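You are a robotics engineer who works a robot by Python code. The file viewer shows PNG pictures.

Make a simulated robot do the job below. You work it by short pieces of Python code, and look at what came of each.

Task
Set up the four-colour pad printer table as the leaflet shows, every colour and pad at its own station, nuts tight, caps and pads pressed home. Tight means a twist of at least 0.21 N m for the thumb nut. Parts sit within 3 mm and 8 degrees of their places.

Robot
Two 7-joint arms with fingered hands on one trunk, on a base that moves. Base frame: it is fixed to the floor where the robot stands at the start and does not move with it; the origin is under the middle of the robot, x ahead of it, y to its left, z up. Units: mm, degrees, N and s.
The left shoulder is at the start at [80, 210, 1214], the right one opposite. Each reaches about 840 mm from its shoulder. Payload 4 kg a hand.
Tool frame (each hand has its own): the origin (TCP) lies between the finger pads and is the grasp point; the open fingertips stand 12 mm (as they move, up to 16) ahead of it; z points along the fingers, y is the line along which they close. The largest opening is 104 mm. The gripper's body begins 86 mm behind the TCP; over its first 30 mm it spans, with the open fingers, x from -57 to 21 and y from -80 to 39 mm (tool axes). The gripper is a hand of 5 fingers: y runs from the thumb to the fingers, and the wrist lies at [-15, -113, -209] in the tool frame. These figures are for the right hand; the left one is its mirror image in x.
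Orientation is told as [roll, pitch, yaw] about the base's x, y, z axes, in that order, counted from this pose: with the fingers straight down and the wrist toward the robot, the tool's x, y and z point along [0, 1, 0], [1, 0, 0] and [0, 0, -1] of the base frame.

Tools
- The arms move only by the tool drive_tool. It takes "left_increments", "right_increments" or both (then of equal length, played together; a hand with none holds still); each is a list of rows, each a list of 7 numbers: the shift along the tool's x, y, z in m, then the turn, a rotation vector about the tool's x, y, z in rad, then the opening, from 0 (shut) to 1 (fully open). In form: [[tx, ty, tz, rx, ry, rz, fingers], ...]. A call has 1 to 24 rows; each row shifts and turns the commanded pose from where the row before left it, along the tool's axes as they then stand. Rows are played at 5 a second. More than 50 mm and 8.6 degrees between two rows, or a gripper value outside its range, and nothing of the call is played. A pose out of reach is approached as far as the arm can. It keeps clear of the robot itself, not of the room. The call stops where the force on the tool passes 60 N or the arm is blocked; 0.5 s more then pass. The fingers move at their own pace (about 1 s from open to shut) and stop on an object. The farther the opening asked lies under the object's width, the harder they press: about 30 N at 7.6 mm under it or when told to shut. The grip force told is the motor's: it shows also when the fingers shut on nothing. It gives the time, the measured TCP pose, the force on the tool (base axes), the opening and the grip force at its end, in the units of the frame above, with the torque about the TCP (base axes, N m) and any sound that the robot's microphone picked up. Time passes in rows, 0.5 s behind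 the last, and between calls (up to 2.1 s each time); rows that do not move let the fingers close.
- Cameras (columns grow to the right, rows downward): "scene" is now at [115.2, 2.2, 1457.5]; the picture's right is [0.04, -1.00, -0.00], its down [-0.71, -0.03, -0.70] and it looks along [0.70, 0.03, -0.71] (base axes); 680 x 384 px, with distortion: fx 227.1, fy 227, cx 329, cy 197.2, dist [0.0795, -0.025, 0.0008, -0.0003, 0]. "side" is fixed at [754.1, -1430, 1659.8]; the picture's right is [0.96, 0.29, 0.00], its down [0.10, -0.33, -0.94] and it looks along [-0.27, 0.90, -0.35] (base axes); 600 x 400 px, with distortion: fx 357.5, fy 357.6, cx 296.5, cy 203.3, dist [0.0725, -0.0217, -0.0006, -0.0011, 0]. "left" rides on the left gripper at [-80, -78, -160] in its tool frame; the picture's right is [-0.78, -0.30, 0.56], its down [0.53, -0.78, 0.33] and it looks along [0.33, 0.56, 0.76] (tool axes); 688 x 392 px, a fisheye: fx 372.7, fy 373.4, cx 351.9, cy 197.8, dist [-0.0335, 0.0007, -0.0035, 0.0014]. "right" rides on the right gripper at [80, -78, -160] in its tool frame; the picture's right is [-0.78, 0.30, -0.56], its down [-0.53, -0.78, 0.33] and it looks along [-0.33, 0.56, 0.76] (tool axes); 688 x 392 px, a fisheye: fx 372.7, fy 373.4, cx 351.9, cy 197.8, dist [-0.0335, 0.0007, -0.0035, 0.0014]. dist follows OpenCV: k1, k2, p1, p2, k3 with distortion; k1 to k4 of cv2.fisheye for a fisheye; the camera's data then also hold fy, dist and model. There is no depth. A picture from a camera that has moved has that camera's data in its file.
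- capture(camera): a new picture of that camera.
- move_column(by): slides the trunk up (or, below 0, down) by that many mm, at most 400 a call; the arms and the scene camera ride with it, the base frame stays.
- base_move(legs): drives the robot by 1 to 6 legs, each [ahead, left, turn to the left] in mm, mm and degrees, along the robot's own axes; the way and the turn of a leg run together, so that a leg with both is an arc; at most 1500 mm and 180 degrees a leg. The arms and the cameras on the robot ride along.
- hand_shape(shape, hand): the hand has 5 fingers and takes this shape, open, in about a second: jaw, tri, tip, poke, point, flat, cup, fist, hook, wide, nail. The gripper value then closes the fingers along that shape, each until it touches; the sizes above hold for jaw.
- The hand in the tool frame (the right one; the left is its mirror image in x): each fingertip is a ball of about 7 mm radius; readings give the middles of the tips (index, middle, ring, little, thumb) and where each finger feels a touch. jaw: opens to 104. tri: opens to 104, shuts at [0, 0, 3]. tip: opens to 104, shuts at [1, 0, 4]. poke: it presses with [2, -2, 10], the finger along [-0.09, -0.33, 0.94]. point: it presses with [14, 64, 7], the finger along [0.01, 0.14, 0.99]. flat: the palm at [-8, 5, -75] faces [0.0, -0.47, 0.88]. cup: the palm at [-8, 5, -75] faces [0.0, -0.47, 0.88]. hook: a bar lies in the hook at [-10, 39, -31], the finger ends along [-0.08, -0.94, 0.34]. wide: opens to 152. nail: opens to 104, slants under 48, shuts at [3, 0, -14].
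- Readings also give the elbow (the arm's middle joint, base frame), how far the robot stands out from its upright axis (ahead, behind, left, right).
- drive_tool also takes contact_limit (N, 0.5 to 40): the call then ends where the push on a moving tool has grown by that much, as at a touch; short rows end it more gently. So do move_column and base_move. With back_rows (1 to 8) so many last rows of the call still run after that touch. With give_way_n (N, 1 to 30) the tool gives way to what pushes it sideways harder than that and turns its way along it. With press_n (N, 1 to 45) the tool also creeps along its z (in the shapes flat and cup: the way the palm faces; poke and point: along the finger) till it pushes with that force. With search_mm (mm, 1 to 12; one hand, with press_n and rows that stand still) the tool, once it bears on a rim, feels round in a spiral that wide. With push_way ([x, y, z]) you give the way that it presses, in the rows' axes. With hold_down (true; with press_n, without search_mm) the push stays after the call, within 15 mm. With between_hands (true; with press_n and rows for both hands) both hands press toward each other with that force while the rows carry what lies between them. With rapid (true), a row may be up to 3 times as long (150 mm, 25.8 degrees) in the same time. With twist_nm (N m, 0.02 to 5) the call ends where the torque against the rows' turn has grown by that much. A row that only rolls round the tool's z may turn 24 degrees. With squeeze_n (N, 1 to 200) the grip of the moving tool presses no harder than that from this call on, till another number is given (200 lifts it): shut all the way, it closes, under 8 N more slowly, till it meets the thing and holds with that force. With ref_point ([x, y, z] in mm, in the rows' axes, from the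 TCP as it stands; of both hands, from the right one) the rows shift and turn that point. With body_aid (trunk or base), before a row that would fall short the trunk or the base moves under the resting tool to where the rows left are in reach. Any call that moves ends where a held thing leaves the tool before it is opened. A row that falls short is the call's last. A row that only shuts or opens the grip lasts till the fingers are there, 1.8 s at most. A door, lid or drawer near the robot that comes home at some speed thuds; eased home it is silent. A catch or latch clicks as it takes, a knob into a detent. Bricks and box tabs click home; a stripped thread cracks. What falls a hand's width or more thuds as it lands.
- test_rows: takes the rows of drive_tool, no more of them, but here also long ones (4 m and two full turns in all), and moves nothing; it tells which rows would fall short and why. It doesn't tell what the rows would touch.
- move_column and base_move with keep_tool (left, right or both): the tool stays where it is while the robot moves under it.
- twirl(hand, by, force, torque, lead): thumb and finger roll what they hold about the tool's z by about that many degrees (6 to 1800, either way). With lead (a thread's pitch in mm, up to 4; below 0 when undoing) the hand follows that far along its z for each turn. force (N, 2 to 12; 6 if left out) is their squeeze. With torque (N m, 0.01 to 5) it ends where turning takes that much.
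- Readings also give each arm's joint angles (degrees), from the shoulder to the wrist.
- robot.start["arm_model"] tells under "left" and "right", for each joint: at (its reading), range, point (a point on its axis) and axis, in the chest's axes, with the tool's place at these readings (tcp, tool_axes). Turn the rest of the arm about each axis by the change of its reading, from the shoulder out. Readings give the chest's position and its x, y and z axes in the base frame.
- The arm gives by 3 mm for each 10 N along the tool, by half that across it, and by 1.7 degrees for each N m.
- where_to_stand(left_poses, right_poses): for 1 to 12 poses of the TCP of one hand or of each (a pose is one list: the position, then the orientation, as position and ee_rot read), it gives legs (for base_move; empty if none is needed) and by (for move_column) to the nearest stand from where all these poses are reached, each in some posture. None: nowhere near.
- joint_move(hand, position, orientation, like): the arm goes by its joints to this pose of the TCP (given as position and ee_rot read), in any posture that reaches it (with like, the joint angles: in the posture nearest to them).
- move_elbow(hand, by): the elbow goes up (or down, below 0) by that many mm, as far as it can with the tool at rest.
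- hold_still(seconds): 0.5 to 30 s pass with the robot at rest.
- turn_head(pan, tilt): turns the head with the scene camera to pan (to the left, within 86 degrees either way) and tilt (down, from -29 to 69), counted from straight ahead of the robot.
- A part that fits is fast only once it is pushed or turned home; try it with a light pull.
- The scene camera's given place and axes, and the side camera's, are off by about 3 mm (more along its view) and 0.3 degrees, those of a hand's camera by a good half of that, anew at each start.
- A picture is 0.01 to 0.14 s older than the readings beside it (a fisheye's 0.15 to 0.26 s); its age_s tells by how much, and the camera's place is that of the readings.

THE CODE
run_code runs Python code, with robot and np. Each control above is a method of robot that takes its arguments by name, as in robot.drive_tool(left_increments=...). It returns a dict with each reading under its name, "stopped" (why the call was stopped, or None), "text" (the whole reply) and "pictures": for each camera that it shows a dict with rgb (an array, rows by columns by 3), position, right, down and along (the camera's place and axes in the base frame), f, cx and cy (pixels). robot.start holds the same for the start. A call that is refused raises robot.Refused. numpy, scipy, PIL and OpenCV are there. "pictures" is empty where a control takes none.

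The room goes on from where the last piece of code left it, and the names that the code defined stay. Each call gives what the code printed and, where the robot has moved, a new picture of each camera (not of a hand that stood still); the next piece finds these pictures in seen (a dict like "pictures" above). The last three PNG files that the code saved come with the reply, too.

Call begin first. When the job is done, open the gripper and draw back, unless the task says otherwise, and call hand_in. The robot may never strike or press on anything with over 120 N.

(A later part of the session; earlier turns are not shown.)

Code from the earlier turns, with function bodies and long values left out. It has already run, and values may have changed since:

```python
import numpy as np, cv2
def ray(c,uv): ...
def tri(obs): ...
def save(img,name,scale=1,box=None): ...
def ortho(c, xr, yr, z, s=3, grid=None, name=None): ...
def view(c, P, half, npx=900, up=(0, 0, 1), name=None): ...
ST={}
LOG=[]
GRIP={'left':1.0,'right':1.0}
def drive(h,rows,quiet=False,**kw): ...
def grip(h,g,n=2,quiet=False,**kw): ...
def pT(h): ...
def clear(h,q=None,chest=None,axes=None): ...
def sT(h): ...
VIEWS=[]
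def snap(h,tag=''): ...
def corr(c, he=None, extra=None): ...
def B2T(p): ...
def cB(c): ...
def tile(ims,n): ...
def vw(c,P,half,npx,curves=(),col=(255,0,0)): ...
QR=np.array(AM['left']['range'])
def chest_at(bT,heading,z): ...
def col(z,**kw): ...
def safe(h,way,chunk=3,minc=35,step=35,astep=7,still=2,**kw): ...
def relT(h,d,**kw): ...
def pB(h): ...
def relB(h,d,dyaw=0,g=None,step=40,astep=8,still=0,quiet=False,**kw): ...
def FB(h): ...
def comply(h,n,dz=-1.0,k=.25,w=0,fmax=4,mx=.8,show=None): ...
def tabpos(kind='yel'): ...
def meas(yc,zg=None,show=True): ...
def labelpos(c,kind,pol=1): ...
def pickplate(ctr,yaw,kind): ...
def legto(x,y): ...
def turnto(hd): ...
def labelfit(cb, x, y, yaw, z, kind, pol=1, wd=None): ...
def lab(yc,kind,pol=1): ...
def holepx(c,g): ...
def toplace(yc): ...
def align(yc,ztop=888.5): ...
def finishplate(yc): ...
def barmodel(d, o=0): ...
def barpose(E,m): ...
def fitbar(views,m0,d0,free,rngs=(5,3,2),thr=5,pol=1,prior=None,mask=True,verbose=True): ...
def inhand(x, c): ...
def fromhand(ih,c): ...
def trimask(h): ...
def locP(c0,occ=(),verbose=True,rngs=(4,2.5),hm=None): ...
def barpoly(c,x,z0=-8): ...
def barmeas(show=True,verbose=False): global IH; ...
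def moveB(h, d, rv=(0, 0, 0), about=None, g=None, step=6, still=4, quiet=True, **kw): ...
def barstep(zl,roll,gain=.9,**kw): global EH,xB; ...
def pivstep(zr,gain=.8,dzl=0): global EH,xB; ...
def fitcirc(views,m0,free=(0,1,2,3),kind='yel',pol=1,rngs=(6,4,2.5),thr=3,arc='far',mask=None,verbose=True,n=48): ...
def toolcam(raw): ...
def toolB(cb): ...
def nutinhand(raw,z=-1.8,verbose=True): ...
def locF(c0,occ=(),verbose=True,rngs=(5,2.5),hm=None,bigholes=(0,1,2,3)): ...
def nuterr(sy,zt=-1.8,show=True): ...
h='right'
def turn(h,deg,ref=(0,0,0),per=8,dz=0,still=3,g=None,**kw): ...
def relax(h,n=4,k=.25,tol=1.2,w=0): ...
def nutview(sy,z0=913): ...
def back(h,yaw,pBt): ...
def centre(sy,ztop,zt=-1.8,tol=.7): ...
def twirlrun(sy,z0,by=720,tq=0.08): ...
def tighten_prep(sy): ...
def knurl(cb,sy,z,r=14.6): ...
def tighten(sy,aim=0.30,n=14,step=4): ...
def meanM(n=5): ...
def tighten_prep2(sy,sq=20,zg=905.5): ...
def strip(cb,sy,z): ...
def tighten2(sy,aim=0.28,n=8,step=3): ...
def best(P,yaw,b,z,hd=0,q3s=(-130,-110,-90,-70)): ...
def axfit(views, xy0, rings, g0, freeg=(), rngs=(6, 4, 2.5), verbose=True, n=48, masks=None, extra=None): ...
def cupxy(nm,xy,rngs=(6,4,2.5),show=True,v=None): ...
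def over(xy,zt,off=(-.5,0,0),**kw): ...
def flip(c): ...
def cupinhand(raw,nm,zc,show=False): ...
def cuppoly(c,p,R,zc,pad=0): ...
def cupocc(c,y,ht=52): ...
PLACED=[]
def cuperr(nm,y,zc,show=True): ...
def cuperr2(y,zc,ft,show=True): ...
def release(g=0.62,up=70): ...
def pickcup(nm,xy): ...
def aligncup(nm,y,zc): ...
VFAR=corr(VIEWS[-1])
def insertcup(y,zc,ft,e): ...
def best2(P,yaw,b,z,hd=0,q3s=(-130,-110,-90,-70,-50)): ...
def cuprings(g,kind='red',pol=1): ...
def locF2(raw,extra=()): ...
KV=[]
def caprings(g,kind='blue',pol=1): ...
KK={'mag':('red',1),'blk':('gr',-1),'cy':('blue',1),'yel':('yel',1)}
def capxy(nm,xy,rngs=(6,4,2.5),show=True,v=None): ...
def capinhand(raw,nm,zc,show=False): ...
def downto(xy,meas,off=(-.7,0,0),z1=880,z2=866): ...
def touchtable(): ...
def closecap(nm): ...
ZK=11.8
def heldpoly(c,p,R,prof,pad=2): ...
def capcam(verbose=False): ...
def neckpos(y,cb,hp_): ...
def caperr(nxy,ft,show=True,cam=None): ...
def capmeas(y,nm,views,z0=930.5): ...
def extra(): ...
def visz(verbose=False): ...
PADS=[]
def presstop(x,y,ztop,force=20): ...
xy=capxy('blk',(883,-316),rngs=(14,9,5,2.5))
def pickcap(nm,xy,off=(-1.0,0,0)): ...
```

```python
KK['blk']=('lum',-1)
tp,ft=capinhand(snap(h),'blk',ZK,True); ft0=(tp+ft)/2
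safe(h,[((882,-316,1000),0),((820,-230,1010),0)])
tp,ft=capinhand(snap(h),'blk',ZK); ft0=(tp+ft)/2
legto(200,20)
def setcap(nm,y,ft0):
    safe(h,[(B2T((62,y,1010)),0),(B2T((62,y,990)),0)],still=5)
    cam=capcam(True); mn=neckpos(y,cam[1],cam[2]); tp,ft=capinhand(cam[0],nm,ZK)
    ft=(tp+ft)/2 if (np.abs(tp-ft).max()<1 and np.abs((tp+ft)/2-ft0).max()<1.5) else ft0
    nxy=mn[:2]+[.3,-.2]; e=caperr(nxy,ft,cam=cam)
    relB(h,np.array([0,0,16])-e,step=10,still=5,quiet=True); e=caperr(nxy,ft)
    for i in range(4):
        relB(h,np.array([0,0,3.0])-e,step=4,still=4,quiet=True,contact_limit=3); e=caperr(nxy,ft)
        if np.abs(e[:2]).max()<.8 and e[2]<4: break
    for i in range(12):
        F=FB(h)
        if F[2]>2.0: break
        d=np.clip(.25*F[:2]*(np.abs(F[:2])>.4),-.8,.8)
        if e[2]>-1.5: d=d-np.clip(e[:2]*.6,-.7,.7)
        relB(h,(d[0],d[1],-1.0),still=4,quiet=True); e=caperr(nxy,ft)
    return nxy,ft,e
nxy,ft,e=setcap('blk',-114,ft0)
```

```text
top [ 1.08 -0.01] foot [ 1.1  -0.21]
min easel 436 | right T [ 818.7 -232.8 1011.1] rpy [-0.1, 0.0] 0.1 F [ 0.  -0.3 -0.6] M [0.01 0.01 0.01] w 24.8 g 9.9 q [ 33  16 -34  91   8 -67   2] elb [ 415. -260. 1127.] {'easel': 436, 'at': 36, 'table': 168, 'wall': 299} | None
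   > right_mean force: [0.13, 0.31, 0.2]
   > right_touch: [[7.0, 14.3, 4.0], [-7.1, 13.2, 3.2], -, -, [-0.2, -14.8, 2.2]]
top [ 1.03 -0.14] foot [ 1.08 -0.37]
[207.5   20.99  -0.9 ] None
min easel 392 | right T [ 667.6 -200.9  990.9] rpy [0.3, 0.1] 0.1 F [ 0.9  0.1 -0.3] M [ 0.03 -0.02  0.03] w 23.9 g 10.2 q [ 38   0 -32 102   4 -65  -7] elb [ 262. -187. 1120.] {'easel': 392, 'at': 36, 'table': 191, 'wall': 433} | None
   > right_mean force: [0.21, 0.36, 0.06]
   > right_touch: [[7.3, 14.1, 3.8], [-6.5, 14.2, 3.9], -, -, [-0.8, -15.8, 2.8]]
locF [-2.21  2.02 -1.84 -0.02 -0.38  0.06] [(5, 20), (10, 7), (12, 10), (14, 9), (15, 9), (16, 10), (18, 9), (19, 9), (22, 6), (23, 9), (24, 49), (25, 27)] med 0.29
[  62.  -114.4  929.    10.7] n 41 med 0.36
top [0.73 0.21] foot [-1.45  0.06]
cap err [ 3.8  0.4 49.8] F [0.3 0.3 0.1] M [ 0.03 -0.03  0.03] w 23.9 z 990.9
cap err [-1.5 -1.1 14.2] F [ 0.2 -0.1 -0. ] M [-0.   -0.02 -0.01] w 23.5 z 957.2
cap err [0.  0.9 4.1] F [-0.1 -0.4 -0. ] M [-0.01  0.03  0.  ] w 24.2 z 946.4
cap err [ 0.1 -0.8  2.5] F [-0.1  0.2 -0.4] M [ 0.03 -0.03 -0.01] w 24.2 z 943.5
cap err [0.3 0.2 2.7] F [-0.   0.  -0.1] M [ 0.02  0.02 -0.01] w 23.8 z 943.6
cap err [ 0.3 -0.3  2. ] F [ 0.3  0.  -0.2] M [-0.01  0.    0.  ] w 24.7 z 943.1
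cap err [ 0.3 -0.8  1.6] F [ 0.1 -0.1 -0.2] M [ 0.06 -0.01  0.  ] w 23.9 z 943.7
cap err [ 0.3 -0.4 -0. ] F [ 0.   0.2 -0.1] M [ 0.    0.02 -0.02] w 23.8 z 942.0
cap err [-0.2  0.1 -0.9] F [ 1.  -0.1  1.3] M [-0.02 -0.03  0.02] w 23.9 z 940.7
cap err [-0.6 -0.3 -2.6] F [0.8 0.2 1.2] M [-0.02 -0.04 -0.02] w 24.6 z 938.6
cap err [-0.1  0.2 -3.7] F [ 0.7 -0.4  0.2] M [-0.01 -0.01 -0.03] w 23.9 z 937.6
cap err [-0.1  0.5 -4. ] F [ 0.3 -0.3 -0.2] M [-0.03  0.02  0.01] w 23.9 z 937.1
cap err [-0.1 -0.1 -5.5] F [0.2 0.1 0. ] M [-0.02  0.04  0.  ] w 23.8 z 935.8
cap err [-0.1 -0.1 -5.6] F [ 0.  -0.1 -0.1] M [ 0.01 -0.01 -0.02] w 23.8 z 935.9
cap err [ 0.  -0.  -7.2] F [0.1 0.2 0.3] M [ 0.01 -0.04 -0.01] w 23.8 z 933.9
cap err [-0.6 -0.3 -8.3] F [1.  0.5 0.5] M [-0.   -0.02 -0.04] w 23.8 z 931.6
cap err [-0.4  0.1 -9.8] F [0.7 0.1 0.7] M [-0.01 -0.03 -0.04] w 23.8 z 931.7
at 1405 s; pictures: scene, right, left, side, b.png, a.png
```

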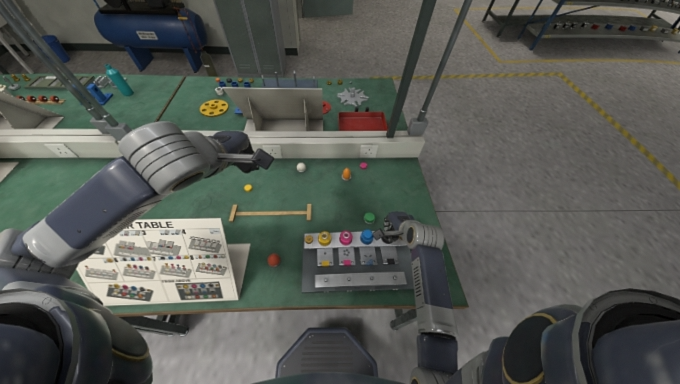

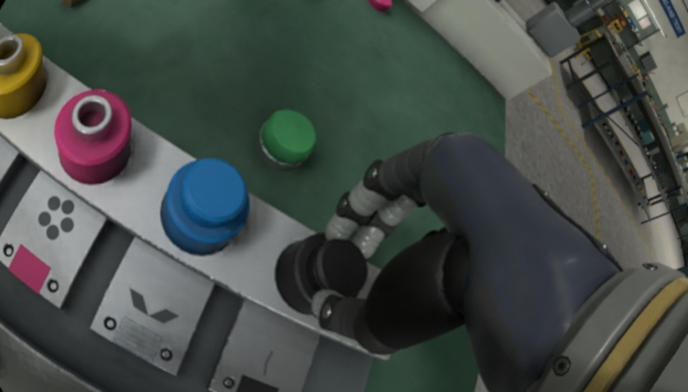

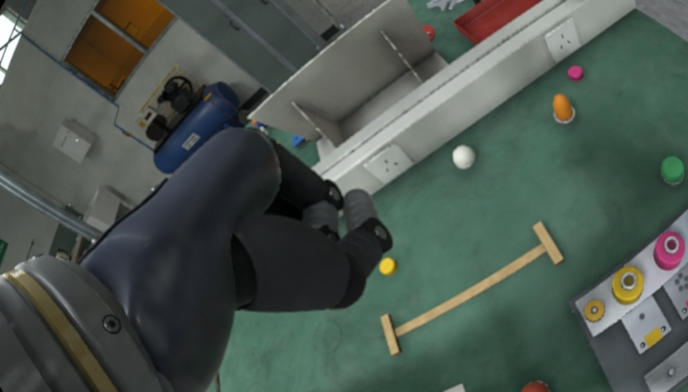

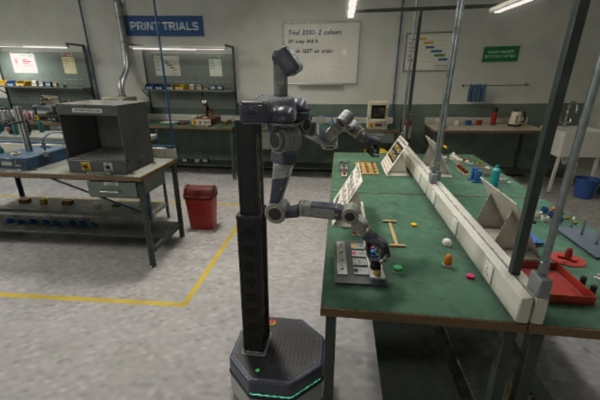

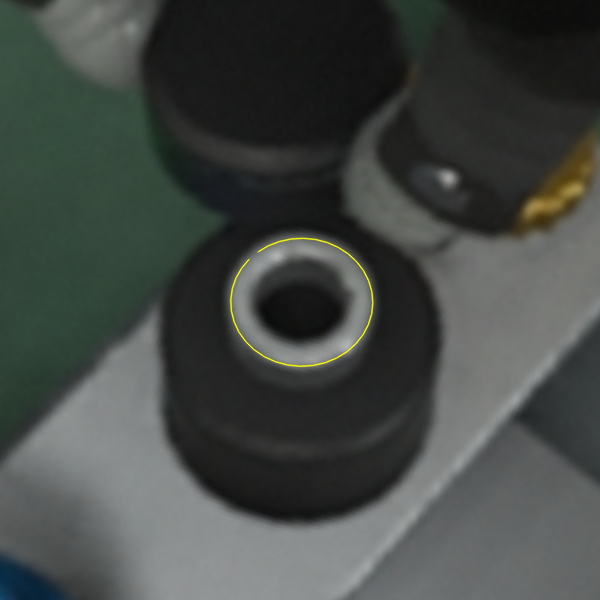

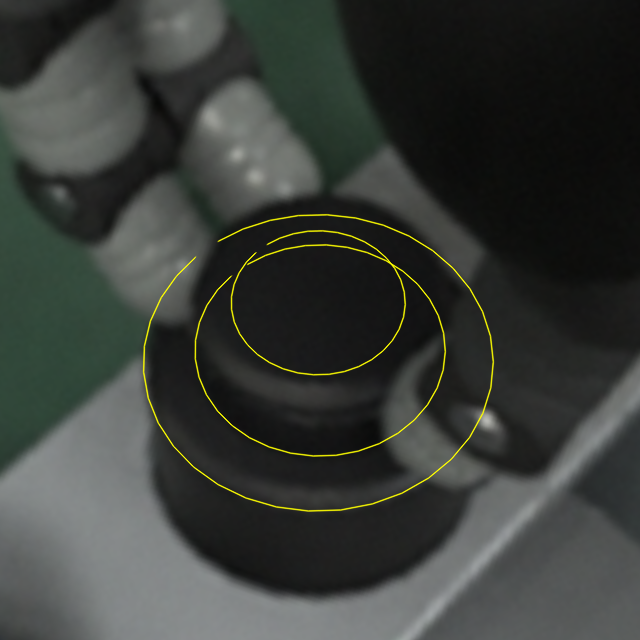

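```python
print([l for t in LOG[-14:] for l in t.split('\n') if 'heard' in l])
def homecap(f=12):
    grip(h,0,n=4,squeeze_n=17,quiet=True); H=extra()
    for ff in (6,f):
        r=drive(h,[[0,0,0,0,0,0,0.]]*8,press_n=ff,quiet=True); print(ff,np.round(FB(h),1),pB(h),extra(),ST['stopped']); H+=extra()
    return H
homecap(); e=caperr(nxy,ft)
```

```text
[]
6 [-0.4  0.5  5.3] [  61.66 -114.56  931.  ] ['heard: snap'] None
12 [-1.2  0.1 10.7] [  62.63 -115.78  930.4 ] [] None
cap err [  0.9  -0.1 -11.2] F [-1.2  0.1 10.7] M [0.01 0.01 0.05] w 23.5 z 930.4
at 1409 s; pictures: scene, side, a.png
```

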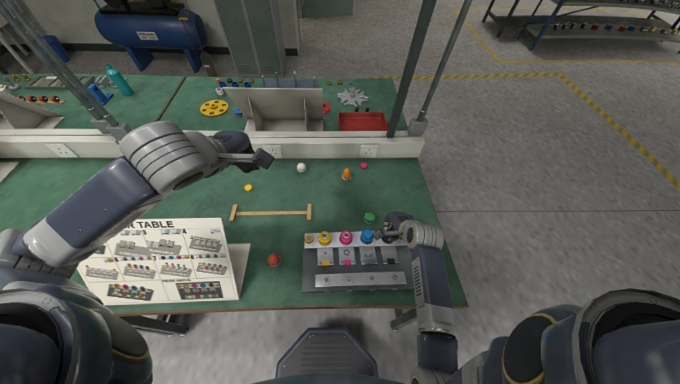

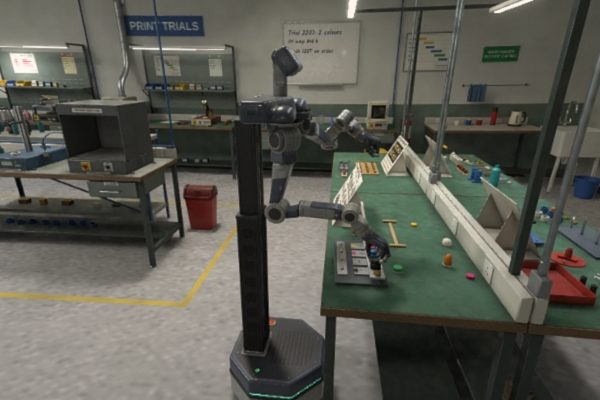

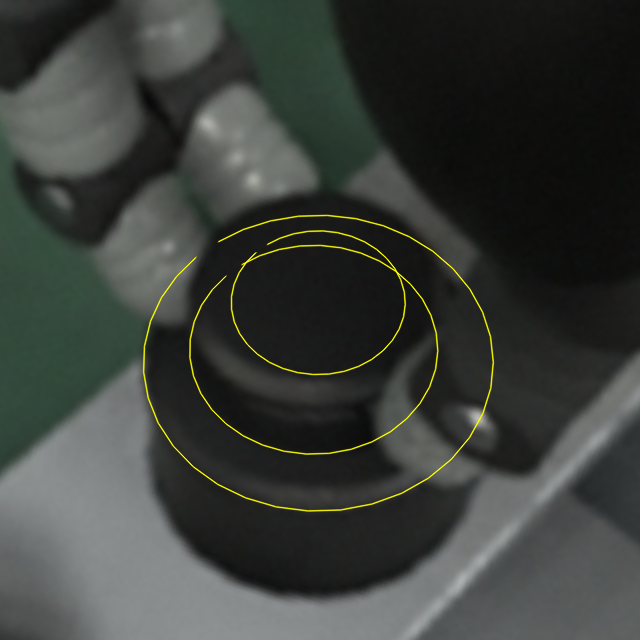

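```python
def letgo(g=0.5):
    drive(h,[[0,0,0,0,0,0,0.]]*6,press_n=2,quiet=True); grip(h,g,n=4,quiet=True,squeeze_n=10); print('F',FB(h))
    relB(h,(0,0,25),step=8,quiet=True)
letgo(); presstop(62.3,-114.3,932,18)
grip(h,0.46,n=2,quiet=True)
xyM=capxy('mag',(1052,-155),rngs=(14,9,5,2.5),v=VFAR,show=False)
ortho(VFAR,(980,1180),(-300,-40),850,s=4,grid=20,name='a.png');
```

```text
F [ 0.31 -0.31  1.21]
min easel 387 | right T [ 663.6 -198.8  965.6] rpy [-0.2, 0.2] -0.3 F [-0.2 -0.2 -0.6] M [-0.    0.03  0.  ] w 52.3 g 0.1 q [ 36  -2 -31  99   3 -60  -7] elb [ 257. -177. 1123.] {'easel': 387, 'at': 36, 'table': 167, 'wall': 431} | None
   > right_mean force: [0.19, -0.11, 0.54]
touch True
3 N: F [ 0.3 -0.4  2.7] z 946.2 vis [  61.8 -114.4  945.2] [] None
18 N: F [-2.7  1.7 16.7] z 945.7 vis [  62.9 -113.3  944.8] [] None
3 N: F [-0.6  0.4  4.1] z 945.9 vis [  62.5 -114.3  945.2] [] None
g [850.   11.3  16. ] xy [[1054.6, -157.7]] n [28, 18] med 0.1
at 1431 s; pictures: scene, right, side, a.png
```

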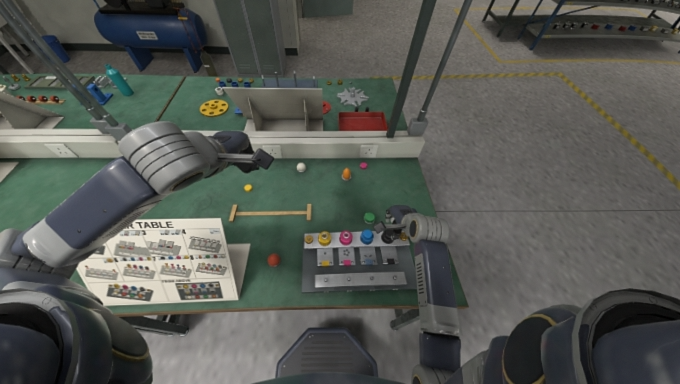

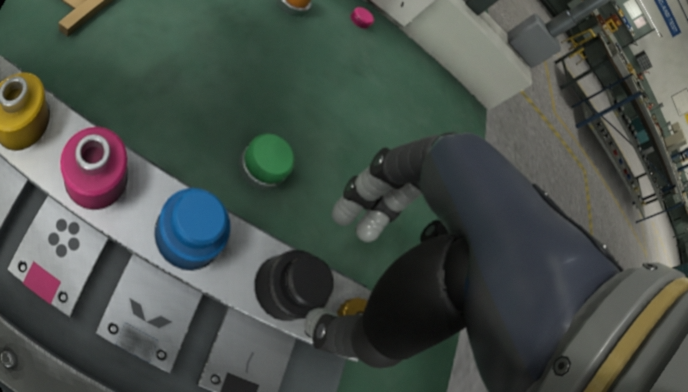

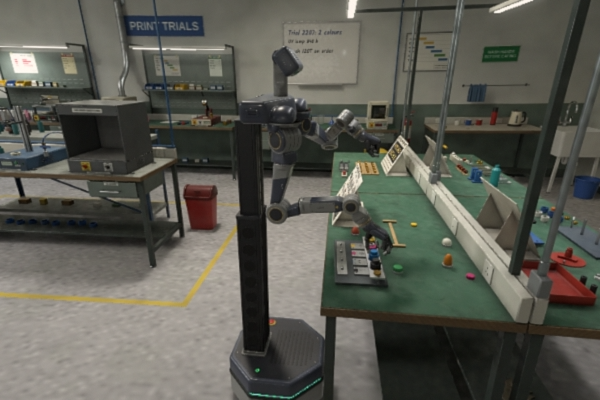

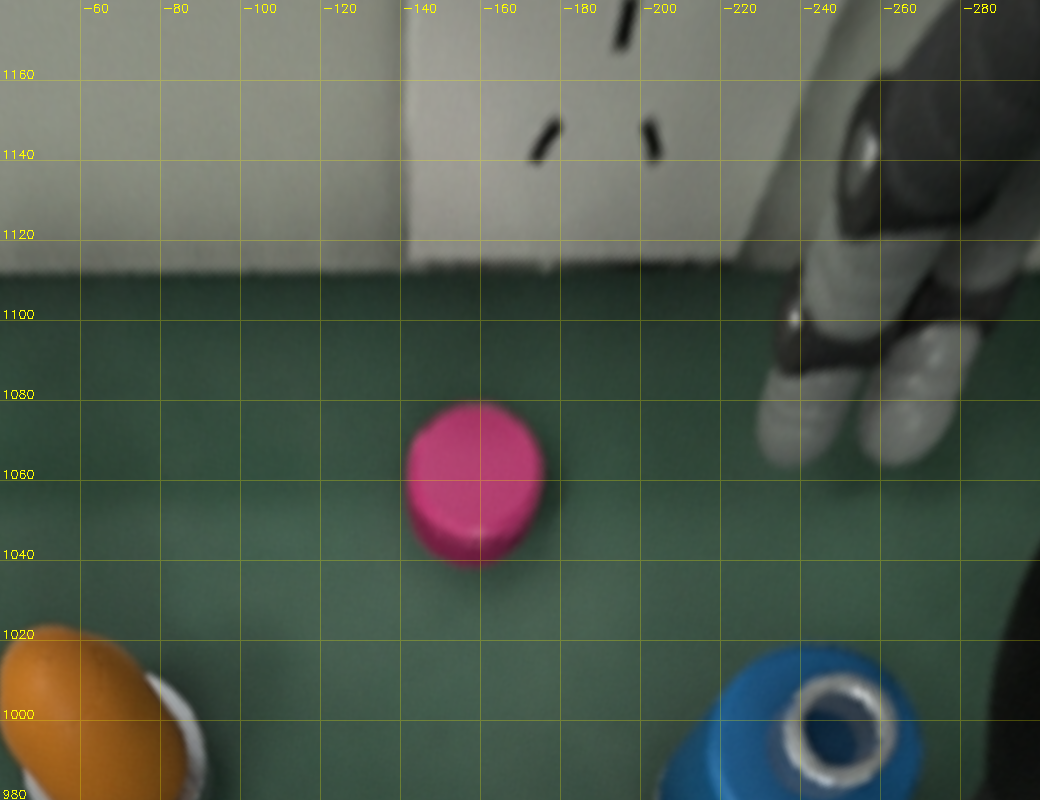

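```python
print(QR.T)
for b,hd in (((395,100),0),((395,160),0),((395,40),0),((395,100),15),((395,40),15),((395,160),15)):
    for z in (1420,1360):
        ch,ax=chest_at(b,hd,z)
        print(b,hd,z,'left',clear('left',None,ch,ax)['easel'],[best2((1054.6,-157.7,862),yw,b,z,hd,q3s=(-110,-85,-60)) for yw in (-70,)])
# wall geometry from two views
va=VFAR; vb=corr([v for v in VIEWS if v.get('hand')=='right'][-1])
save(tile([vw(VFAR,(1110,-150,900),(140,100),700),vw(KV[3],(1110,-100,900),(140,100),700)],2),'a.png')
```

```text
[[-107.  -66. -147.    2. -164. -115. -172.]
 [ 107.  124.  147.  147.  164.  115.  172.]]
(395, 100) 0 1420 left 116 [None]
(395, 100) 0 1360 left 56 [None]
(395, 160) 0 1420 left 116 [None]
(395, 160) 0 1360 left 56 [None]
(395, 40) 0 1420 left 116 [None]
(395, 40) 0 1360 left 56 [None]
(395, 100) 15 1420 left 158 [([20, 56, -110, 14, 54, -56, 110], 399, 1257)]
(395, 100) 15 1360 left 114 [([32, 63, -110, 37, 48, -67, 114], 400, 1232)]
(395, 40) 15 1420 left 158 [([9, 55, -110, 7, 60, -58, 111], 417, 1255)]
(395, 40) 15 1360 left 114 [([23, 63, -110, 33, 52, -70, 118], 444, 1233)]
(395, 160) 15 1420 left 158 [([27, 56, -110, 14, 53, -52, 105], 361, 1257)]
(395, 160) 15 1360 left 114 [([39, 63, -110, 36, 46, -63, 109], 352, 1232)]
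at 1431 s; pictures: a.png
```

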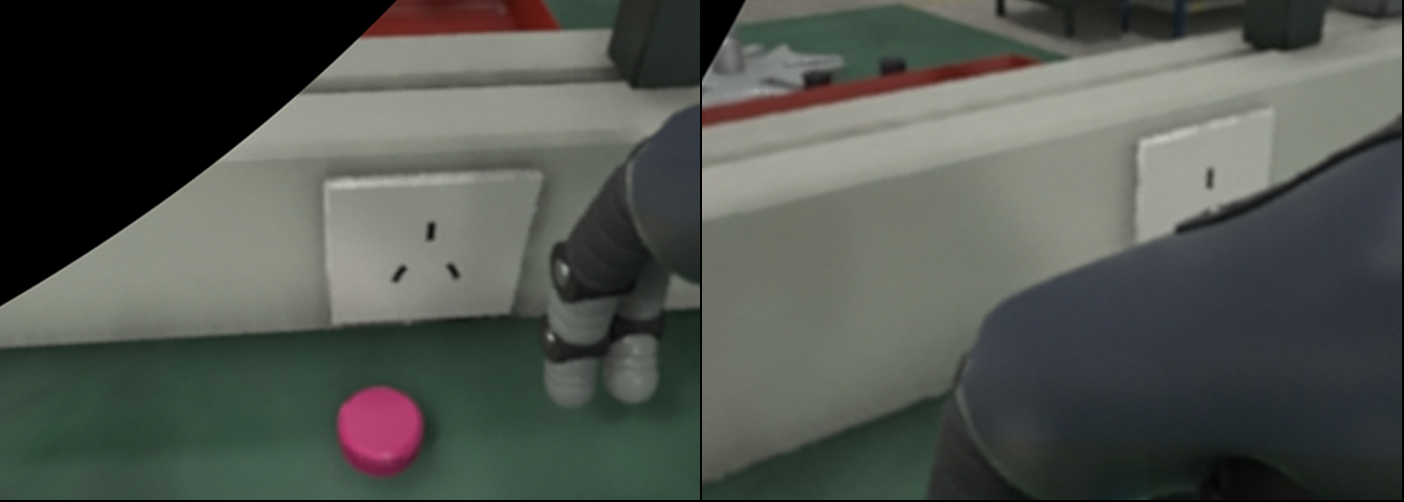

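```python
v1=view(VFAR,(1110,-150,900),(140,100),700); v2=view(KV[3],(1110,-100,900),(140,100),700)
def onx(c,uv,x):
    d=ray(c,uv); return c['position']+d*(x-c['position'][0])/d[0]
print('wall top front',onx(v1,(290,158),1112),onx(v2,(200,180),1112))
print('socket TL',tri([(v1,(327,190)),(v2,(1139-702,143))]),'TR',tri([(v1,(543,178)),(v2,(1273-702,110))]))
for x in (1100,1104,1108): print(x,onx(v1,(327,190),x),onx(v1,(332,323),x))
print('post',tri([(v1,(632,87)),(v2,(1277-702,50))]))
for b,hd in (((395,110),25),((395,110),20),((390,60),25)):
    for z in (1400,1370):
        ch,ax=chest_at(b,hd,z)
        print(b,hd,z,'left',clear('left',None,ch,ax),[best2(P,-70,b,z,hd,q3s=(-110,-85,-60)) for P in ((1054.6,-157.7,862),(1000,-157.7,1000))])
```

```text
wall top front [1112.   -128.8   944.36] [1112.    -37.2   943.11]
socket TL (array([1104.96, -141.  ,  936.6 ]), [[-1.5, -4.2], [2.3, 3.2]]) TR (array([1105.99, -220.27,  936.44]), [[-1.2, -3.1], [1.8, 2.1]])
1100 [1100.   -141.35  938.57] [1100.   -141.91  867.57]
1104 [1104.   -141.47  935.42] [1104.   -142.05  862.97]
1108 [1108.   -141.6   932.26] [1108.   -142.18  858.37]
post (array([1145.43, -264.56,  949.51]), [[-1.1, -3.3], [1.6, 2.3]])
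(395, 110) 25 1400 left {'easel': 168, 'at': 35, 'table': 322, 'wall': 511} [([47, 42, -60, 38, -1, -69, 99], 367, 1170), ([68, 72, -110, 80, 41, -85, 120], 391, 1316)]
(395, 110) 25 1370 left {'easel': 140, 'at': 35, 'table': 292, 'wall': 491} [([54, 51, -85, 46, 18, -73, 106], 371, 1178), ([69, 77, -110, 83, 46, -87, 121], 374, 1312)]
(395, 110) 20 1400 left {'easel': 171, 'at': 10, 'table': 319, 'wall': 491} [([38, 58, -110, 32, 45, -62, 114], 396, 1249), ([59, 73, -110, 76, 44, -84, 121], 404, 1320)]
(395, 110) 20 1370 left {'easel': 149, 'at': 11, 'table': 289, 'wall': 470} [([41, 44, -60, 41, 1, -73, 98], 370, 1149), ([60, 78, -110, 79, 48, -86, 121], 387, 1315)]
(390, 60) 25 1400 left {'easel': 166, 'at': 35, 'table': 322, 'wall': 515} [([40, 58, -110, 35, 44, -65, 119], 425, 1248), ([60, 73, -110, 78, 44, -88, 126], 432, 1318)]
(390, 60) 25 1370 left {'easel': 138, 'at': 35, 'table': 292, 'wall': 495} [([46, 51, -85, 43, 20, -75, 110], 411, 1182), ([60, 78, -110, 81, 49, -89, 126], 416, 1314)]
at 1431 s; pictures: none, as the robot has not moved
```

```python
safe(h,[((745,-200,1020),0)])
legto(388,110); turnto(24); col(1395); sT(h); print(clear('left'))
safe(h,[((980,-10,1000),-20),((1000,-157,1000),-70)])
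safe(h,[((1030,-157,960),-70)],still=5)
xy=capxy('mag',xyM,rngs=(10,7,4,2.5))
```

```text
min easel 392 | right T [ 745.4 -200.  1020.4] rpy [-0.1, 0.3] 0.2 F [0.1 0.7 0.8] M [-0.03  0.02 -0.03] w 46.7 g 0.0 q [ 29  18 -32  90   8 -69   4] elb [ 349. -237. 1131.] {'easel': 392, 'at': 36, 'table': 191, 'wall': 370} | None
   > right_mean force: [0.52, -0.09, -0.03]
[386.67 112.87  -0.1 ] None
[388.09 109.37  22.9 ] None
chest [365.2, 179.4, 1395.0] None
right T [969.1 122.2 996.3] rpy [-0.2, 0.1] 23.8 F [-0.3 -1.1  0.3] M [ 0.01 -0.01  0.  ] w 46.7 g 0.1 q [ 29  18 -32  91   8 -69   3] elb [ 623.  -70. 1103.] {'easel': 243, 'at': 36, 'table': 142, 'wall': 163} | None
{'easel': 163, 'at': 35, 'table': 314, 'wall': 504}
min easel 278 | right T [1000.2 -155.9  998.1] rpy [-0.1, 0.1] -70.2 F [ 0.5  0.4 -0.4] M [-0.02  0.03  0.02] w 46.7 g 0.0 q [ 34  27 -16  78 -28 -92  69] elb [ 659.  -80. 1118.] {'easel': 321, 'at': 6, 'table': 156, 'wall': 137} | None
   > right_mean force: [-0.27, -0.71, 0.17]
min easel 323 | right T [1028.8 -155.   960.5] rpy [-0.2, 0.0] -69.9 F [-0.2 -0.4  0.4] M [0.02 0.05 0.02] w 46.7 g 0.1 q [ 33  31 -15  64 -28 -84  74] elb [ 681.  -83. 1128.] {'easel': 323, 'at': 6, 'table': 161, 'wall': 87} | None
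   > right_mean force: [0.15, -0.25, -0.32]
g [850.   11.3  16. ] xy [[1054.4, -160.4]] n [27, 15] med 0.17
at 1445 s; pictures: scene, right, left, side, a.png
```

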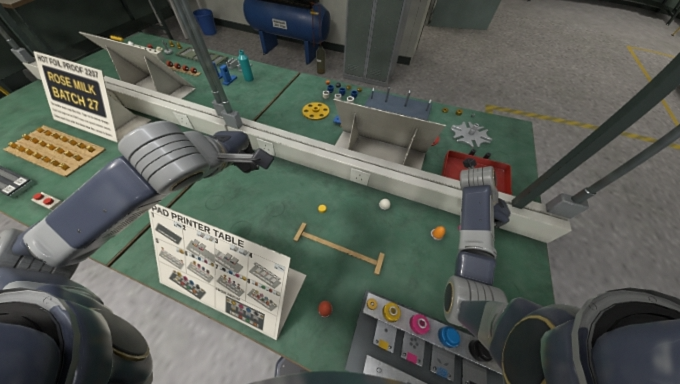

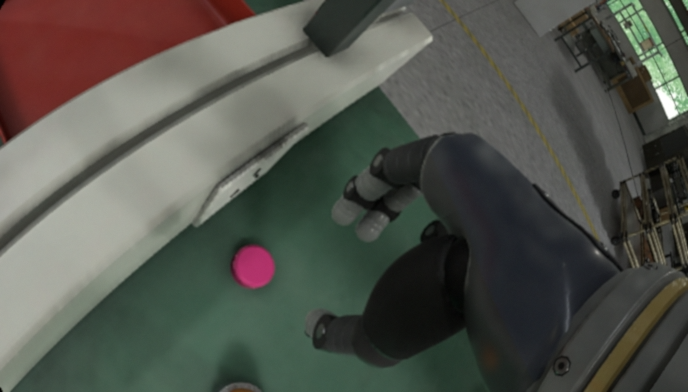

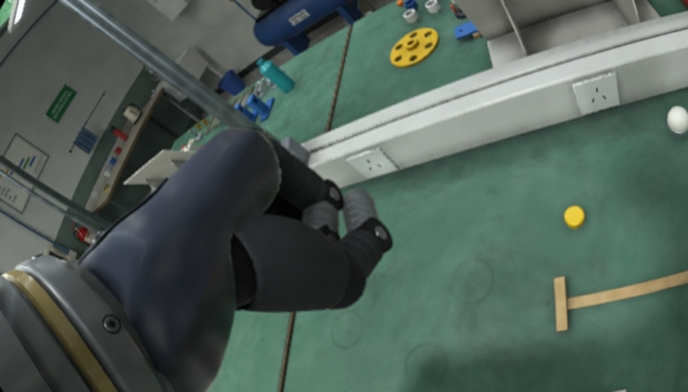

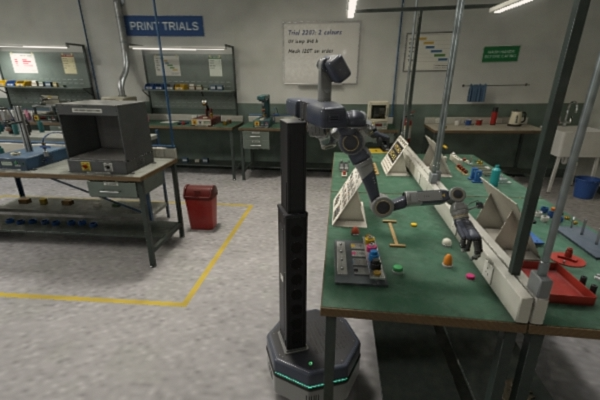

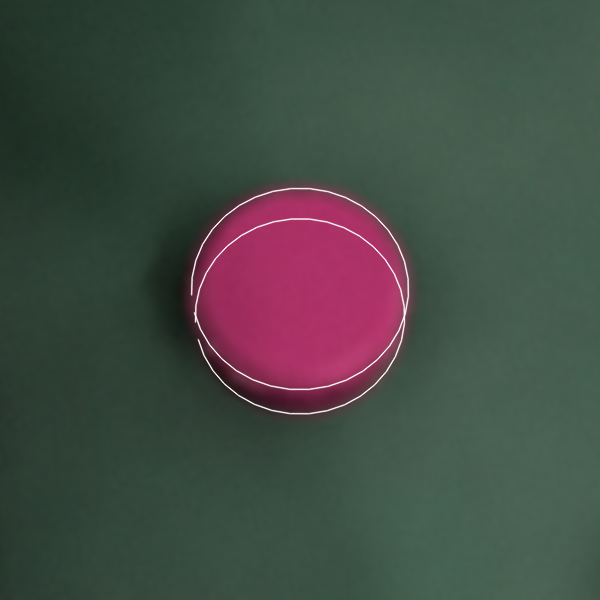

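```python
over(xy,955,(-1,0,0),step=10,contact_limit=3,quiet=True); assert not ST['stopped']
over(xy,900,(-1,0,0),step=6,contact_limit=3); assert not ST['stopped']
xy=capxy('mag',xy)
```

```text
right T [1056.8 -161.   900.2] rpy [-0.2, 0.0] -69.9 F [-0.1 -0.7 -0.6] M [ 0.01 -0.01  0.01] w 46.7 g 0.0 q [ 31  36 -15  45 -28 -72  82] elb [ 703.  -76. 1141.] {'easel': 325, 'at': 6, 'table': 101, 'wall': 26} | None
   > right_mean force: [0.08, 0.1, -0.45]
g [850.   11.3  16. ] xy [[1052.3, -157.2]] n [22, 18] med 0.1
at 1451 s; pictures: scene, right, side, a.png
```

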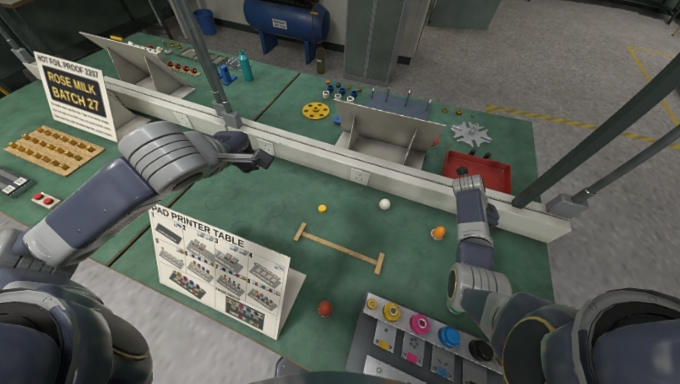

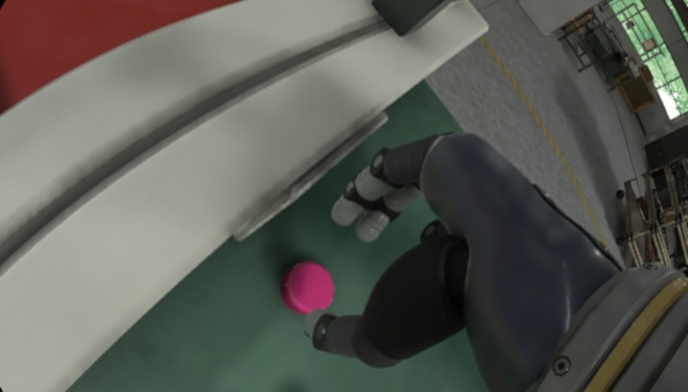

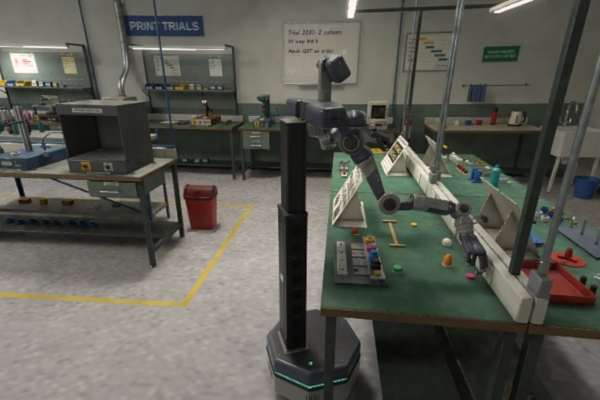

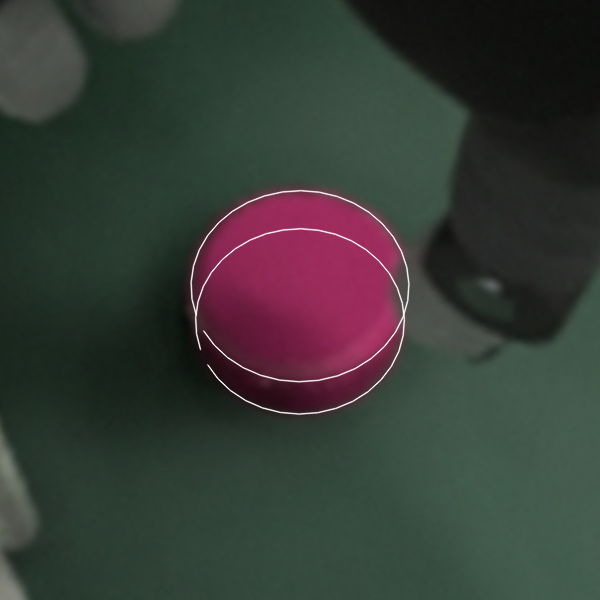

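```python
tp,ft=pickcap('mag',xy); ft0=(tp+ft)/2
```

```text
g [850.   11.3  16. ] xy [[1053.4, -160.4]] n [27, 18] med 0.09
g [850.   11.3  16. ] xy [[1052.0, -160.7]] n [27, 18] med 0.25
g [850.   11.3  16. ] xy [[1052.1, -158.8]] n [27, 18] med 0.26
off [0.52 1.53 0.1 ]
g [850.   11.3  16. ] xy [[1052.7, -159.1]] n [20, 18] med 0.16
off [-0.29 -0.97 -0.6 ]
touch [1053.84 -158.2   862.  ] stopped in row 8 (right hand): the force on the tool changed by as much as was asked; the commanded pose now lies on the row's line, as far along as the tool got
[ 0.1  -0.05 -0.24]
g [850.   11.3  16. ] xy [[1053.2, -160.3]] n [18, 18] med 0.18
off [-0.76 -2.09]
right T [1053.9 -158.2  862.1] rpy [-0.2, 0.0] -69.9 F [-0.1  0.3  0.3] M [-0.03  0.01  0.01] w 25.2 g 10.3 q [ 30  37 -15  36 -30 -66  87] elb [ 706.  -79. 1144.] {'easel': 323, 'at': 6, 'table': 62, 'wall': 16} | None
   > right_mean force: [-0.05, 0.01, -0.02]
   > right_touch: [[5.6, 14.2, 4.3], [-6.9, 14.4, 4.1], -, -, [1.5, -15.7, 1.9]]
top [ 0.18 -1.58] foot [ 0.42 -1.12]
right T [1055.1 -158.2  877.5] rpy [-0.2, 0.0] -69.9 F [-0.3  0.5  0.5] M [-0.    0.03 -0.01] w 24.6 g 10.1 q [ 30  36 -15  41 -29 -69  85] elb [ 704.  -74. 1139.] {'easel': 323, 'at': 6, 'table': 79, 'wall': 18} | None
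   > right_mean force: [-0.29, -0.17, -0.16]
   > right_touch: [[5.6, 13.8, 4.2], [-6.8, 14.6, 3.8], -, -, [1.7, -16.3, 3.5]]
top [ 0.07 -1.42] foot [ 0.32 -1.06]
at 1464 s; pictures: scene, right, side, a.png, b.png
```

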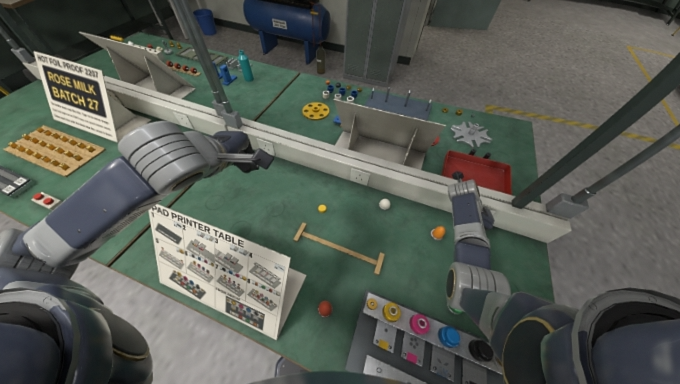

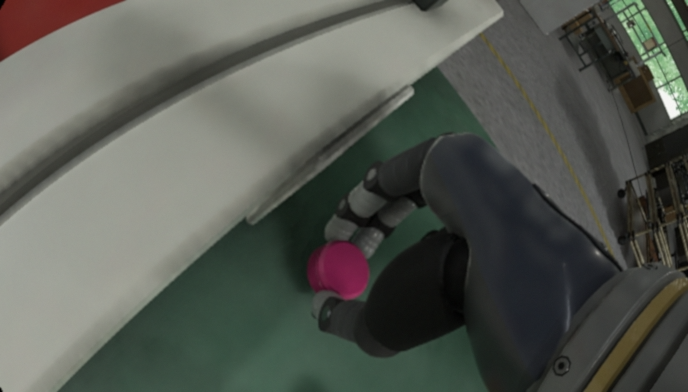

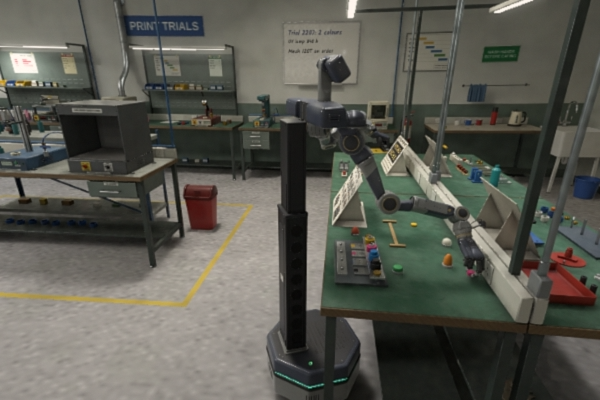

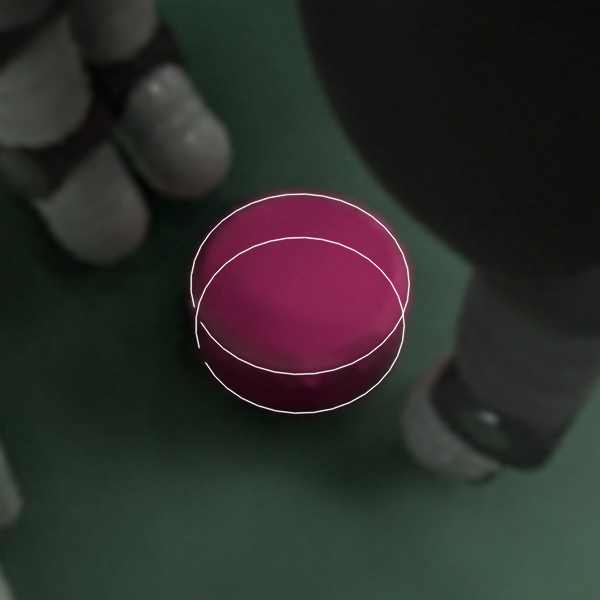

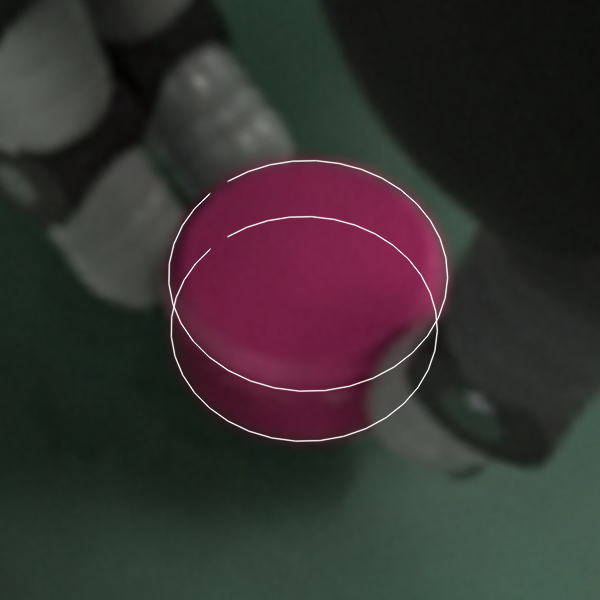

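```python
relT(h,(-5,0,110),step=15,still=1,quiet=True)
safe(h,[((1000,-150,1000),-70),((980,-10,1000),-20),((965,115,1000),23)])
tp,ft=capinhand(snap(h),'mag',ZK); ft0=(tp+ft)/2
col(1428); turnto(0); legto(200,60); sT(h)
nxy,ft,e=setcap('mag',38,ft0)
```

```text
min easel 243 | right T [966.1 115.4 997.8] rpy [-0.2, 0.0] 22.8 F [-0.5 -0.4  0.4] M [0.   0.   0.02] w 24.6 g 9.5 q [ 28  16 -29  93   6 -70   3] elb [ 613.  -67. 1102.] {'easel': 243, 'at': 36, 'table': 139, 'wall': 169} | None
   > right_mean force: [0.12, 0.17, -0.11]
   > right_touch: [[6.4, 13.4, 4.1], [-7.1, 14.0, 4.3], -, -, [1.3, -15.9, 3.5]]
top [ 0.12 -1.06] foot [ 0.37 -0.93]
chest [366.5, 179.7, 1426.4] None
[387.43 112.53  -0.2 ] None
[202.49  58.22  -0.5 ] None
right T [ 730.  -166.7 1033.2] rpy [-0.2, -0.1] -0.6 F [0.3 0.2 0. ] M [ 0.01  0.01 -0.03] w 24.6 g 10.5 q [ 28  17 -29  93   6 -70   3] elb [ 335. -193. 1133.] {'easel': 360, 'at': 36, 'table': 199, 'wall': 389} | None
   > right_touch: [[5.8, 12.8, 3.8], [-7.0, 13.8, 4.0], -, -, [1.5, -15.9, 3.3]]
min easel 241 | right T [658.9 -48.2 989.3] rpy [0.1, 0.0] -0.1 F [ 0.3  0.4 -0.8] M [ 0.01 -0.01  0.02] w 25.0 g 10.2 q [ 17   1 -36  99 -12 -65  21] elb [ 266. -160. 1125.] {'easel': 241, 'at': 36, 'table': 189, 'wall': 441} | None
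   > right_mean force: [0.37, -0.06, -0.12]
   > right_touch: [[7.0, 13.0, 4.1], [-6.5, 13.5, 3.8], -, -, [1.3, -16.9, 2.8]]
locF [-0.95  0.31  0.11  0.01 -0.02  0.17] [(3, 21), (5, 6), (7, 5), (8, 10), (10, 9), (11, 9), (14, 7), (15, 9), (24, 39), (25, 18), (27, 12)] med 0.23
[ 61.73  38.31 929.    10.7 ] n 36 med 0.41
top [-0.13 -0.63] foot [ 0.15 -0.51]
cap err [-0.8 -0.5 48. ] F [ 0.3 -0.1 -0.1] M [ 0.01 -0.01  0.02] w 25.0 z 989.3
cap err [ 0.8 -0.1 16.4] F [ 0.1 -0.2 -0.1] M [-0.   -0.01  0.  ] w 25.0 z 957.2
cap err [-0.3  0.9  3.6] F [ 0.3 -0.2  0.4] M [-0.02 -0.01  0.  ] w 25.0 z 944.9
cap err [-0.3 -0.4  3. ] F [0.1 0.  0. ] M [-0.   -0.01 -0.01] w 25.0 z 944.9
cap err [ 0.3 -0.   2.2] F [-0.1  0.3 -0.1] M [-0.01  0.02  0.02] w 25.0 z 943.2
cap err [ 0.3 -0.4  0.5] F [ 0.  -0.2 -0.3] M [ 0.03 -0.04 -0.03] w 24.2 z 942.1
cap err [-0.5  0.  -0.3] F [-0.  -0.2  0.1] M [ 0.01 -0.01  0.01] w 24.2 z 941.2
cap err [ 0.3  0.4 -1.3] F [-0.  -0.2 -0.2] M [-0.01  0.    0.01] w 24.2 z 939.0
cap err [ 0.5 -0.8 -2.9] F [0.3 0.4 0.1] M [ 0.06 -0.02  0.  ] w 24.2 z 938.9
cap err [-0.1 -0.4 -4. ] F [0.6 0.4 0.1] M [ 0.01 -0.01 -0.03] w 24.2 z 937.7
cap err [ 0.   0.4 -5.1] F [ 0.6 -0.   0.1] M [ 0.02  0.01 -0.01] w 24.1 z 937.0
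cap err [-0.   0.1 -6.4] F [ 0.1  0.2 -0.1] M [0.   0.01 0.01] w 24.1 z 934.7
cap err [ 0.2  0.6 -7. ] F [-0.  -0.3 -0.1] M [-0.01 -0.01  0.04] w 23.5 z 934.2
cap err [ 0.4  0.9 -7.4] F [ 0.2 -0.4  0.4] M [-0.03  0.02  0.03] w 23.5 z 934.0
cap err [ 0.4  0.6 -8.8] F [ 0.2 -0.8 -0.4] M [ 0.04 -0.01  0.  ] w 24.8 z 932.8
cap err [ 0.   0.3 -9.9] F [ 0.5 -0.6  0.4] M [-0.02 -0.02  0.03] w 24.8 z 931.3
at 1499 s; pictures: scene, right, left, side, b.png, a.png
```

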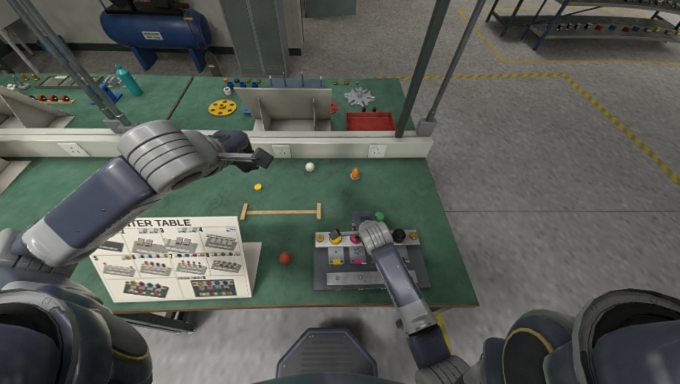

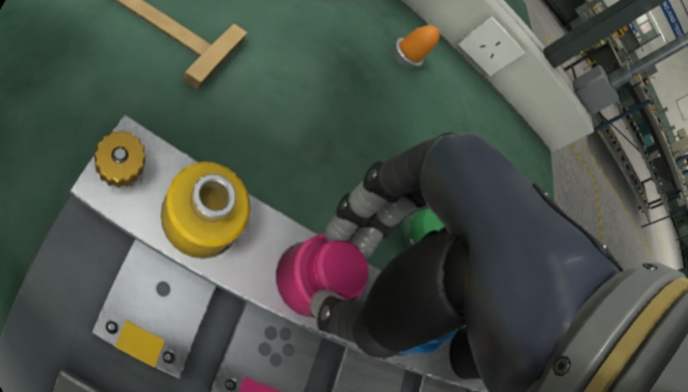

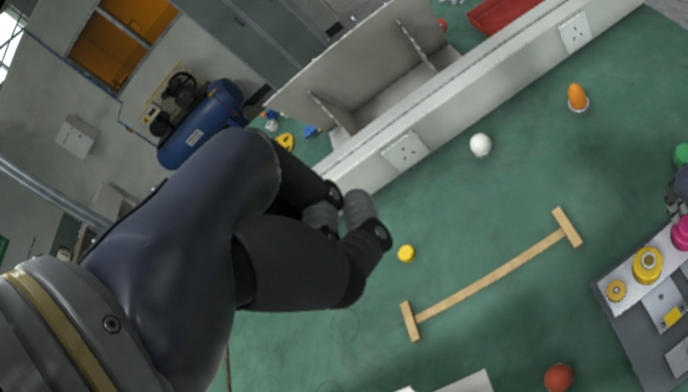

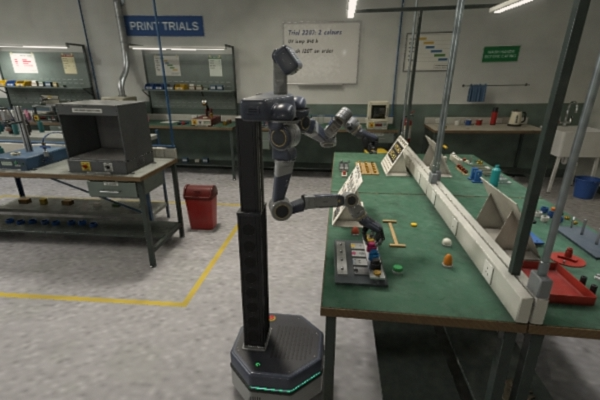

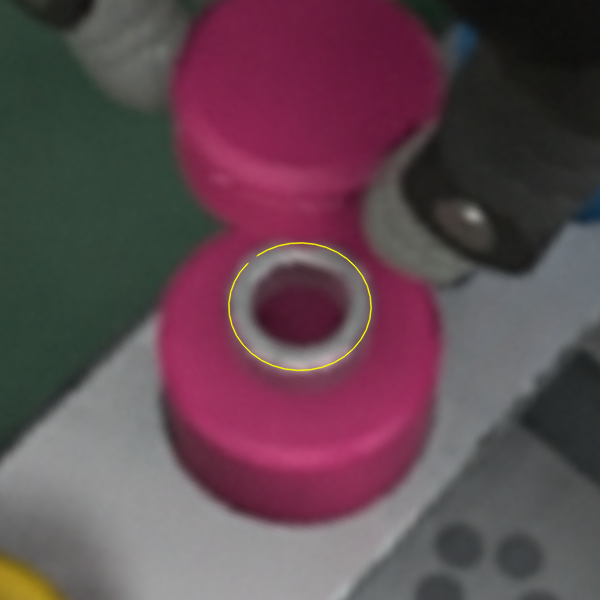

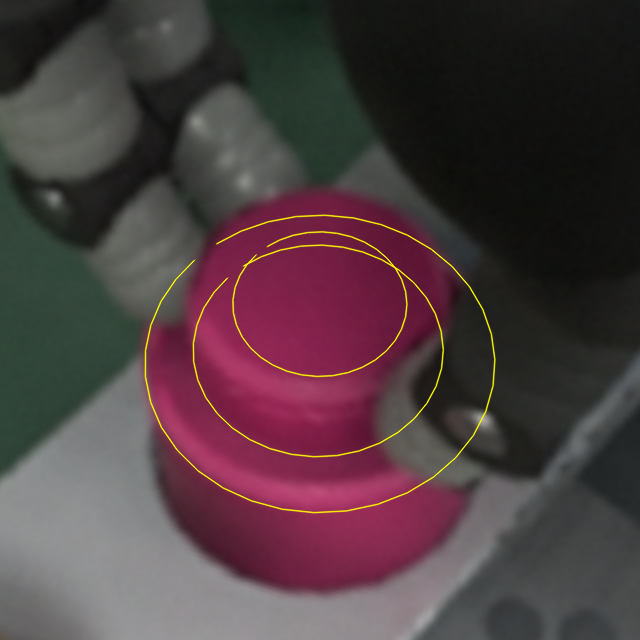

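```python
H=homecap(); e=caperr(nxy,ft)
letgo(); presstop(62.3,38,932,18)
```

```text
6 [-1.  -0.1  5.7] [ 63.37  38.23 930.9 ] ['heard: snap'] None
12 [-1.1 -0.3 11.1] [ 64.47  38.61 930.2 ] [] None
cap err [  1.5   0.4 -10.7] F [-1.1 -0.3 11.1] M [ 0.06 -0.01  0.02] w 22.1 z 930.2
F [ 0.56 -0.34  0.65]
min easel 238 | right T [657.3 -50.1 967.3] rpy [-0.4, 0.1] -0.1 F [-0.6 -0.4  1.1] M [-0.01 -0.01  0.01] w 52.9 g 0.2 q [ 16   0 -36  96 -13 -61  22] elb [ 260. -160. 1127.] {'easel': 238, 'at': 36, 'table': 167, 'wall': 438} | None
   > right_mean force: [-0.11, 0.02, 0.01]
touch True
3 N: F [-0.   0.1  2.2] z 945.1 vis [ 62.2  39.8 944. ] [] None
18 N: F [-2.3 -0.4 16.9] z 943.9 vis [ 63.3  40.2 944.1] [] None
3 N: F [-0.2  0.4  4.2] z 945.8 vis [ 62.5  39.3 945. ] ['stopped in row 12 (right hand): the held thing left the tool; the commanded pose is now the measured one'] stopped in row 12 (right hand): the held thing left the tool; the commanded pose is now the measured one
at 1525 s; pictures: scene, right, side, a.png
```

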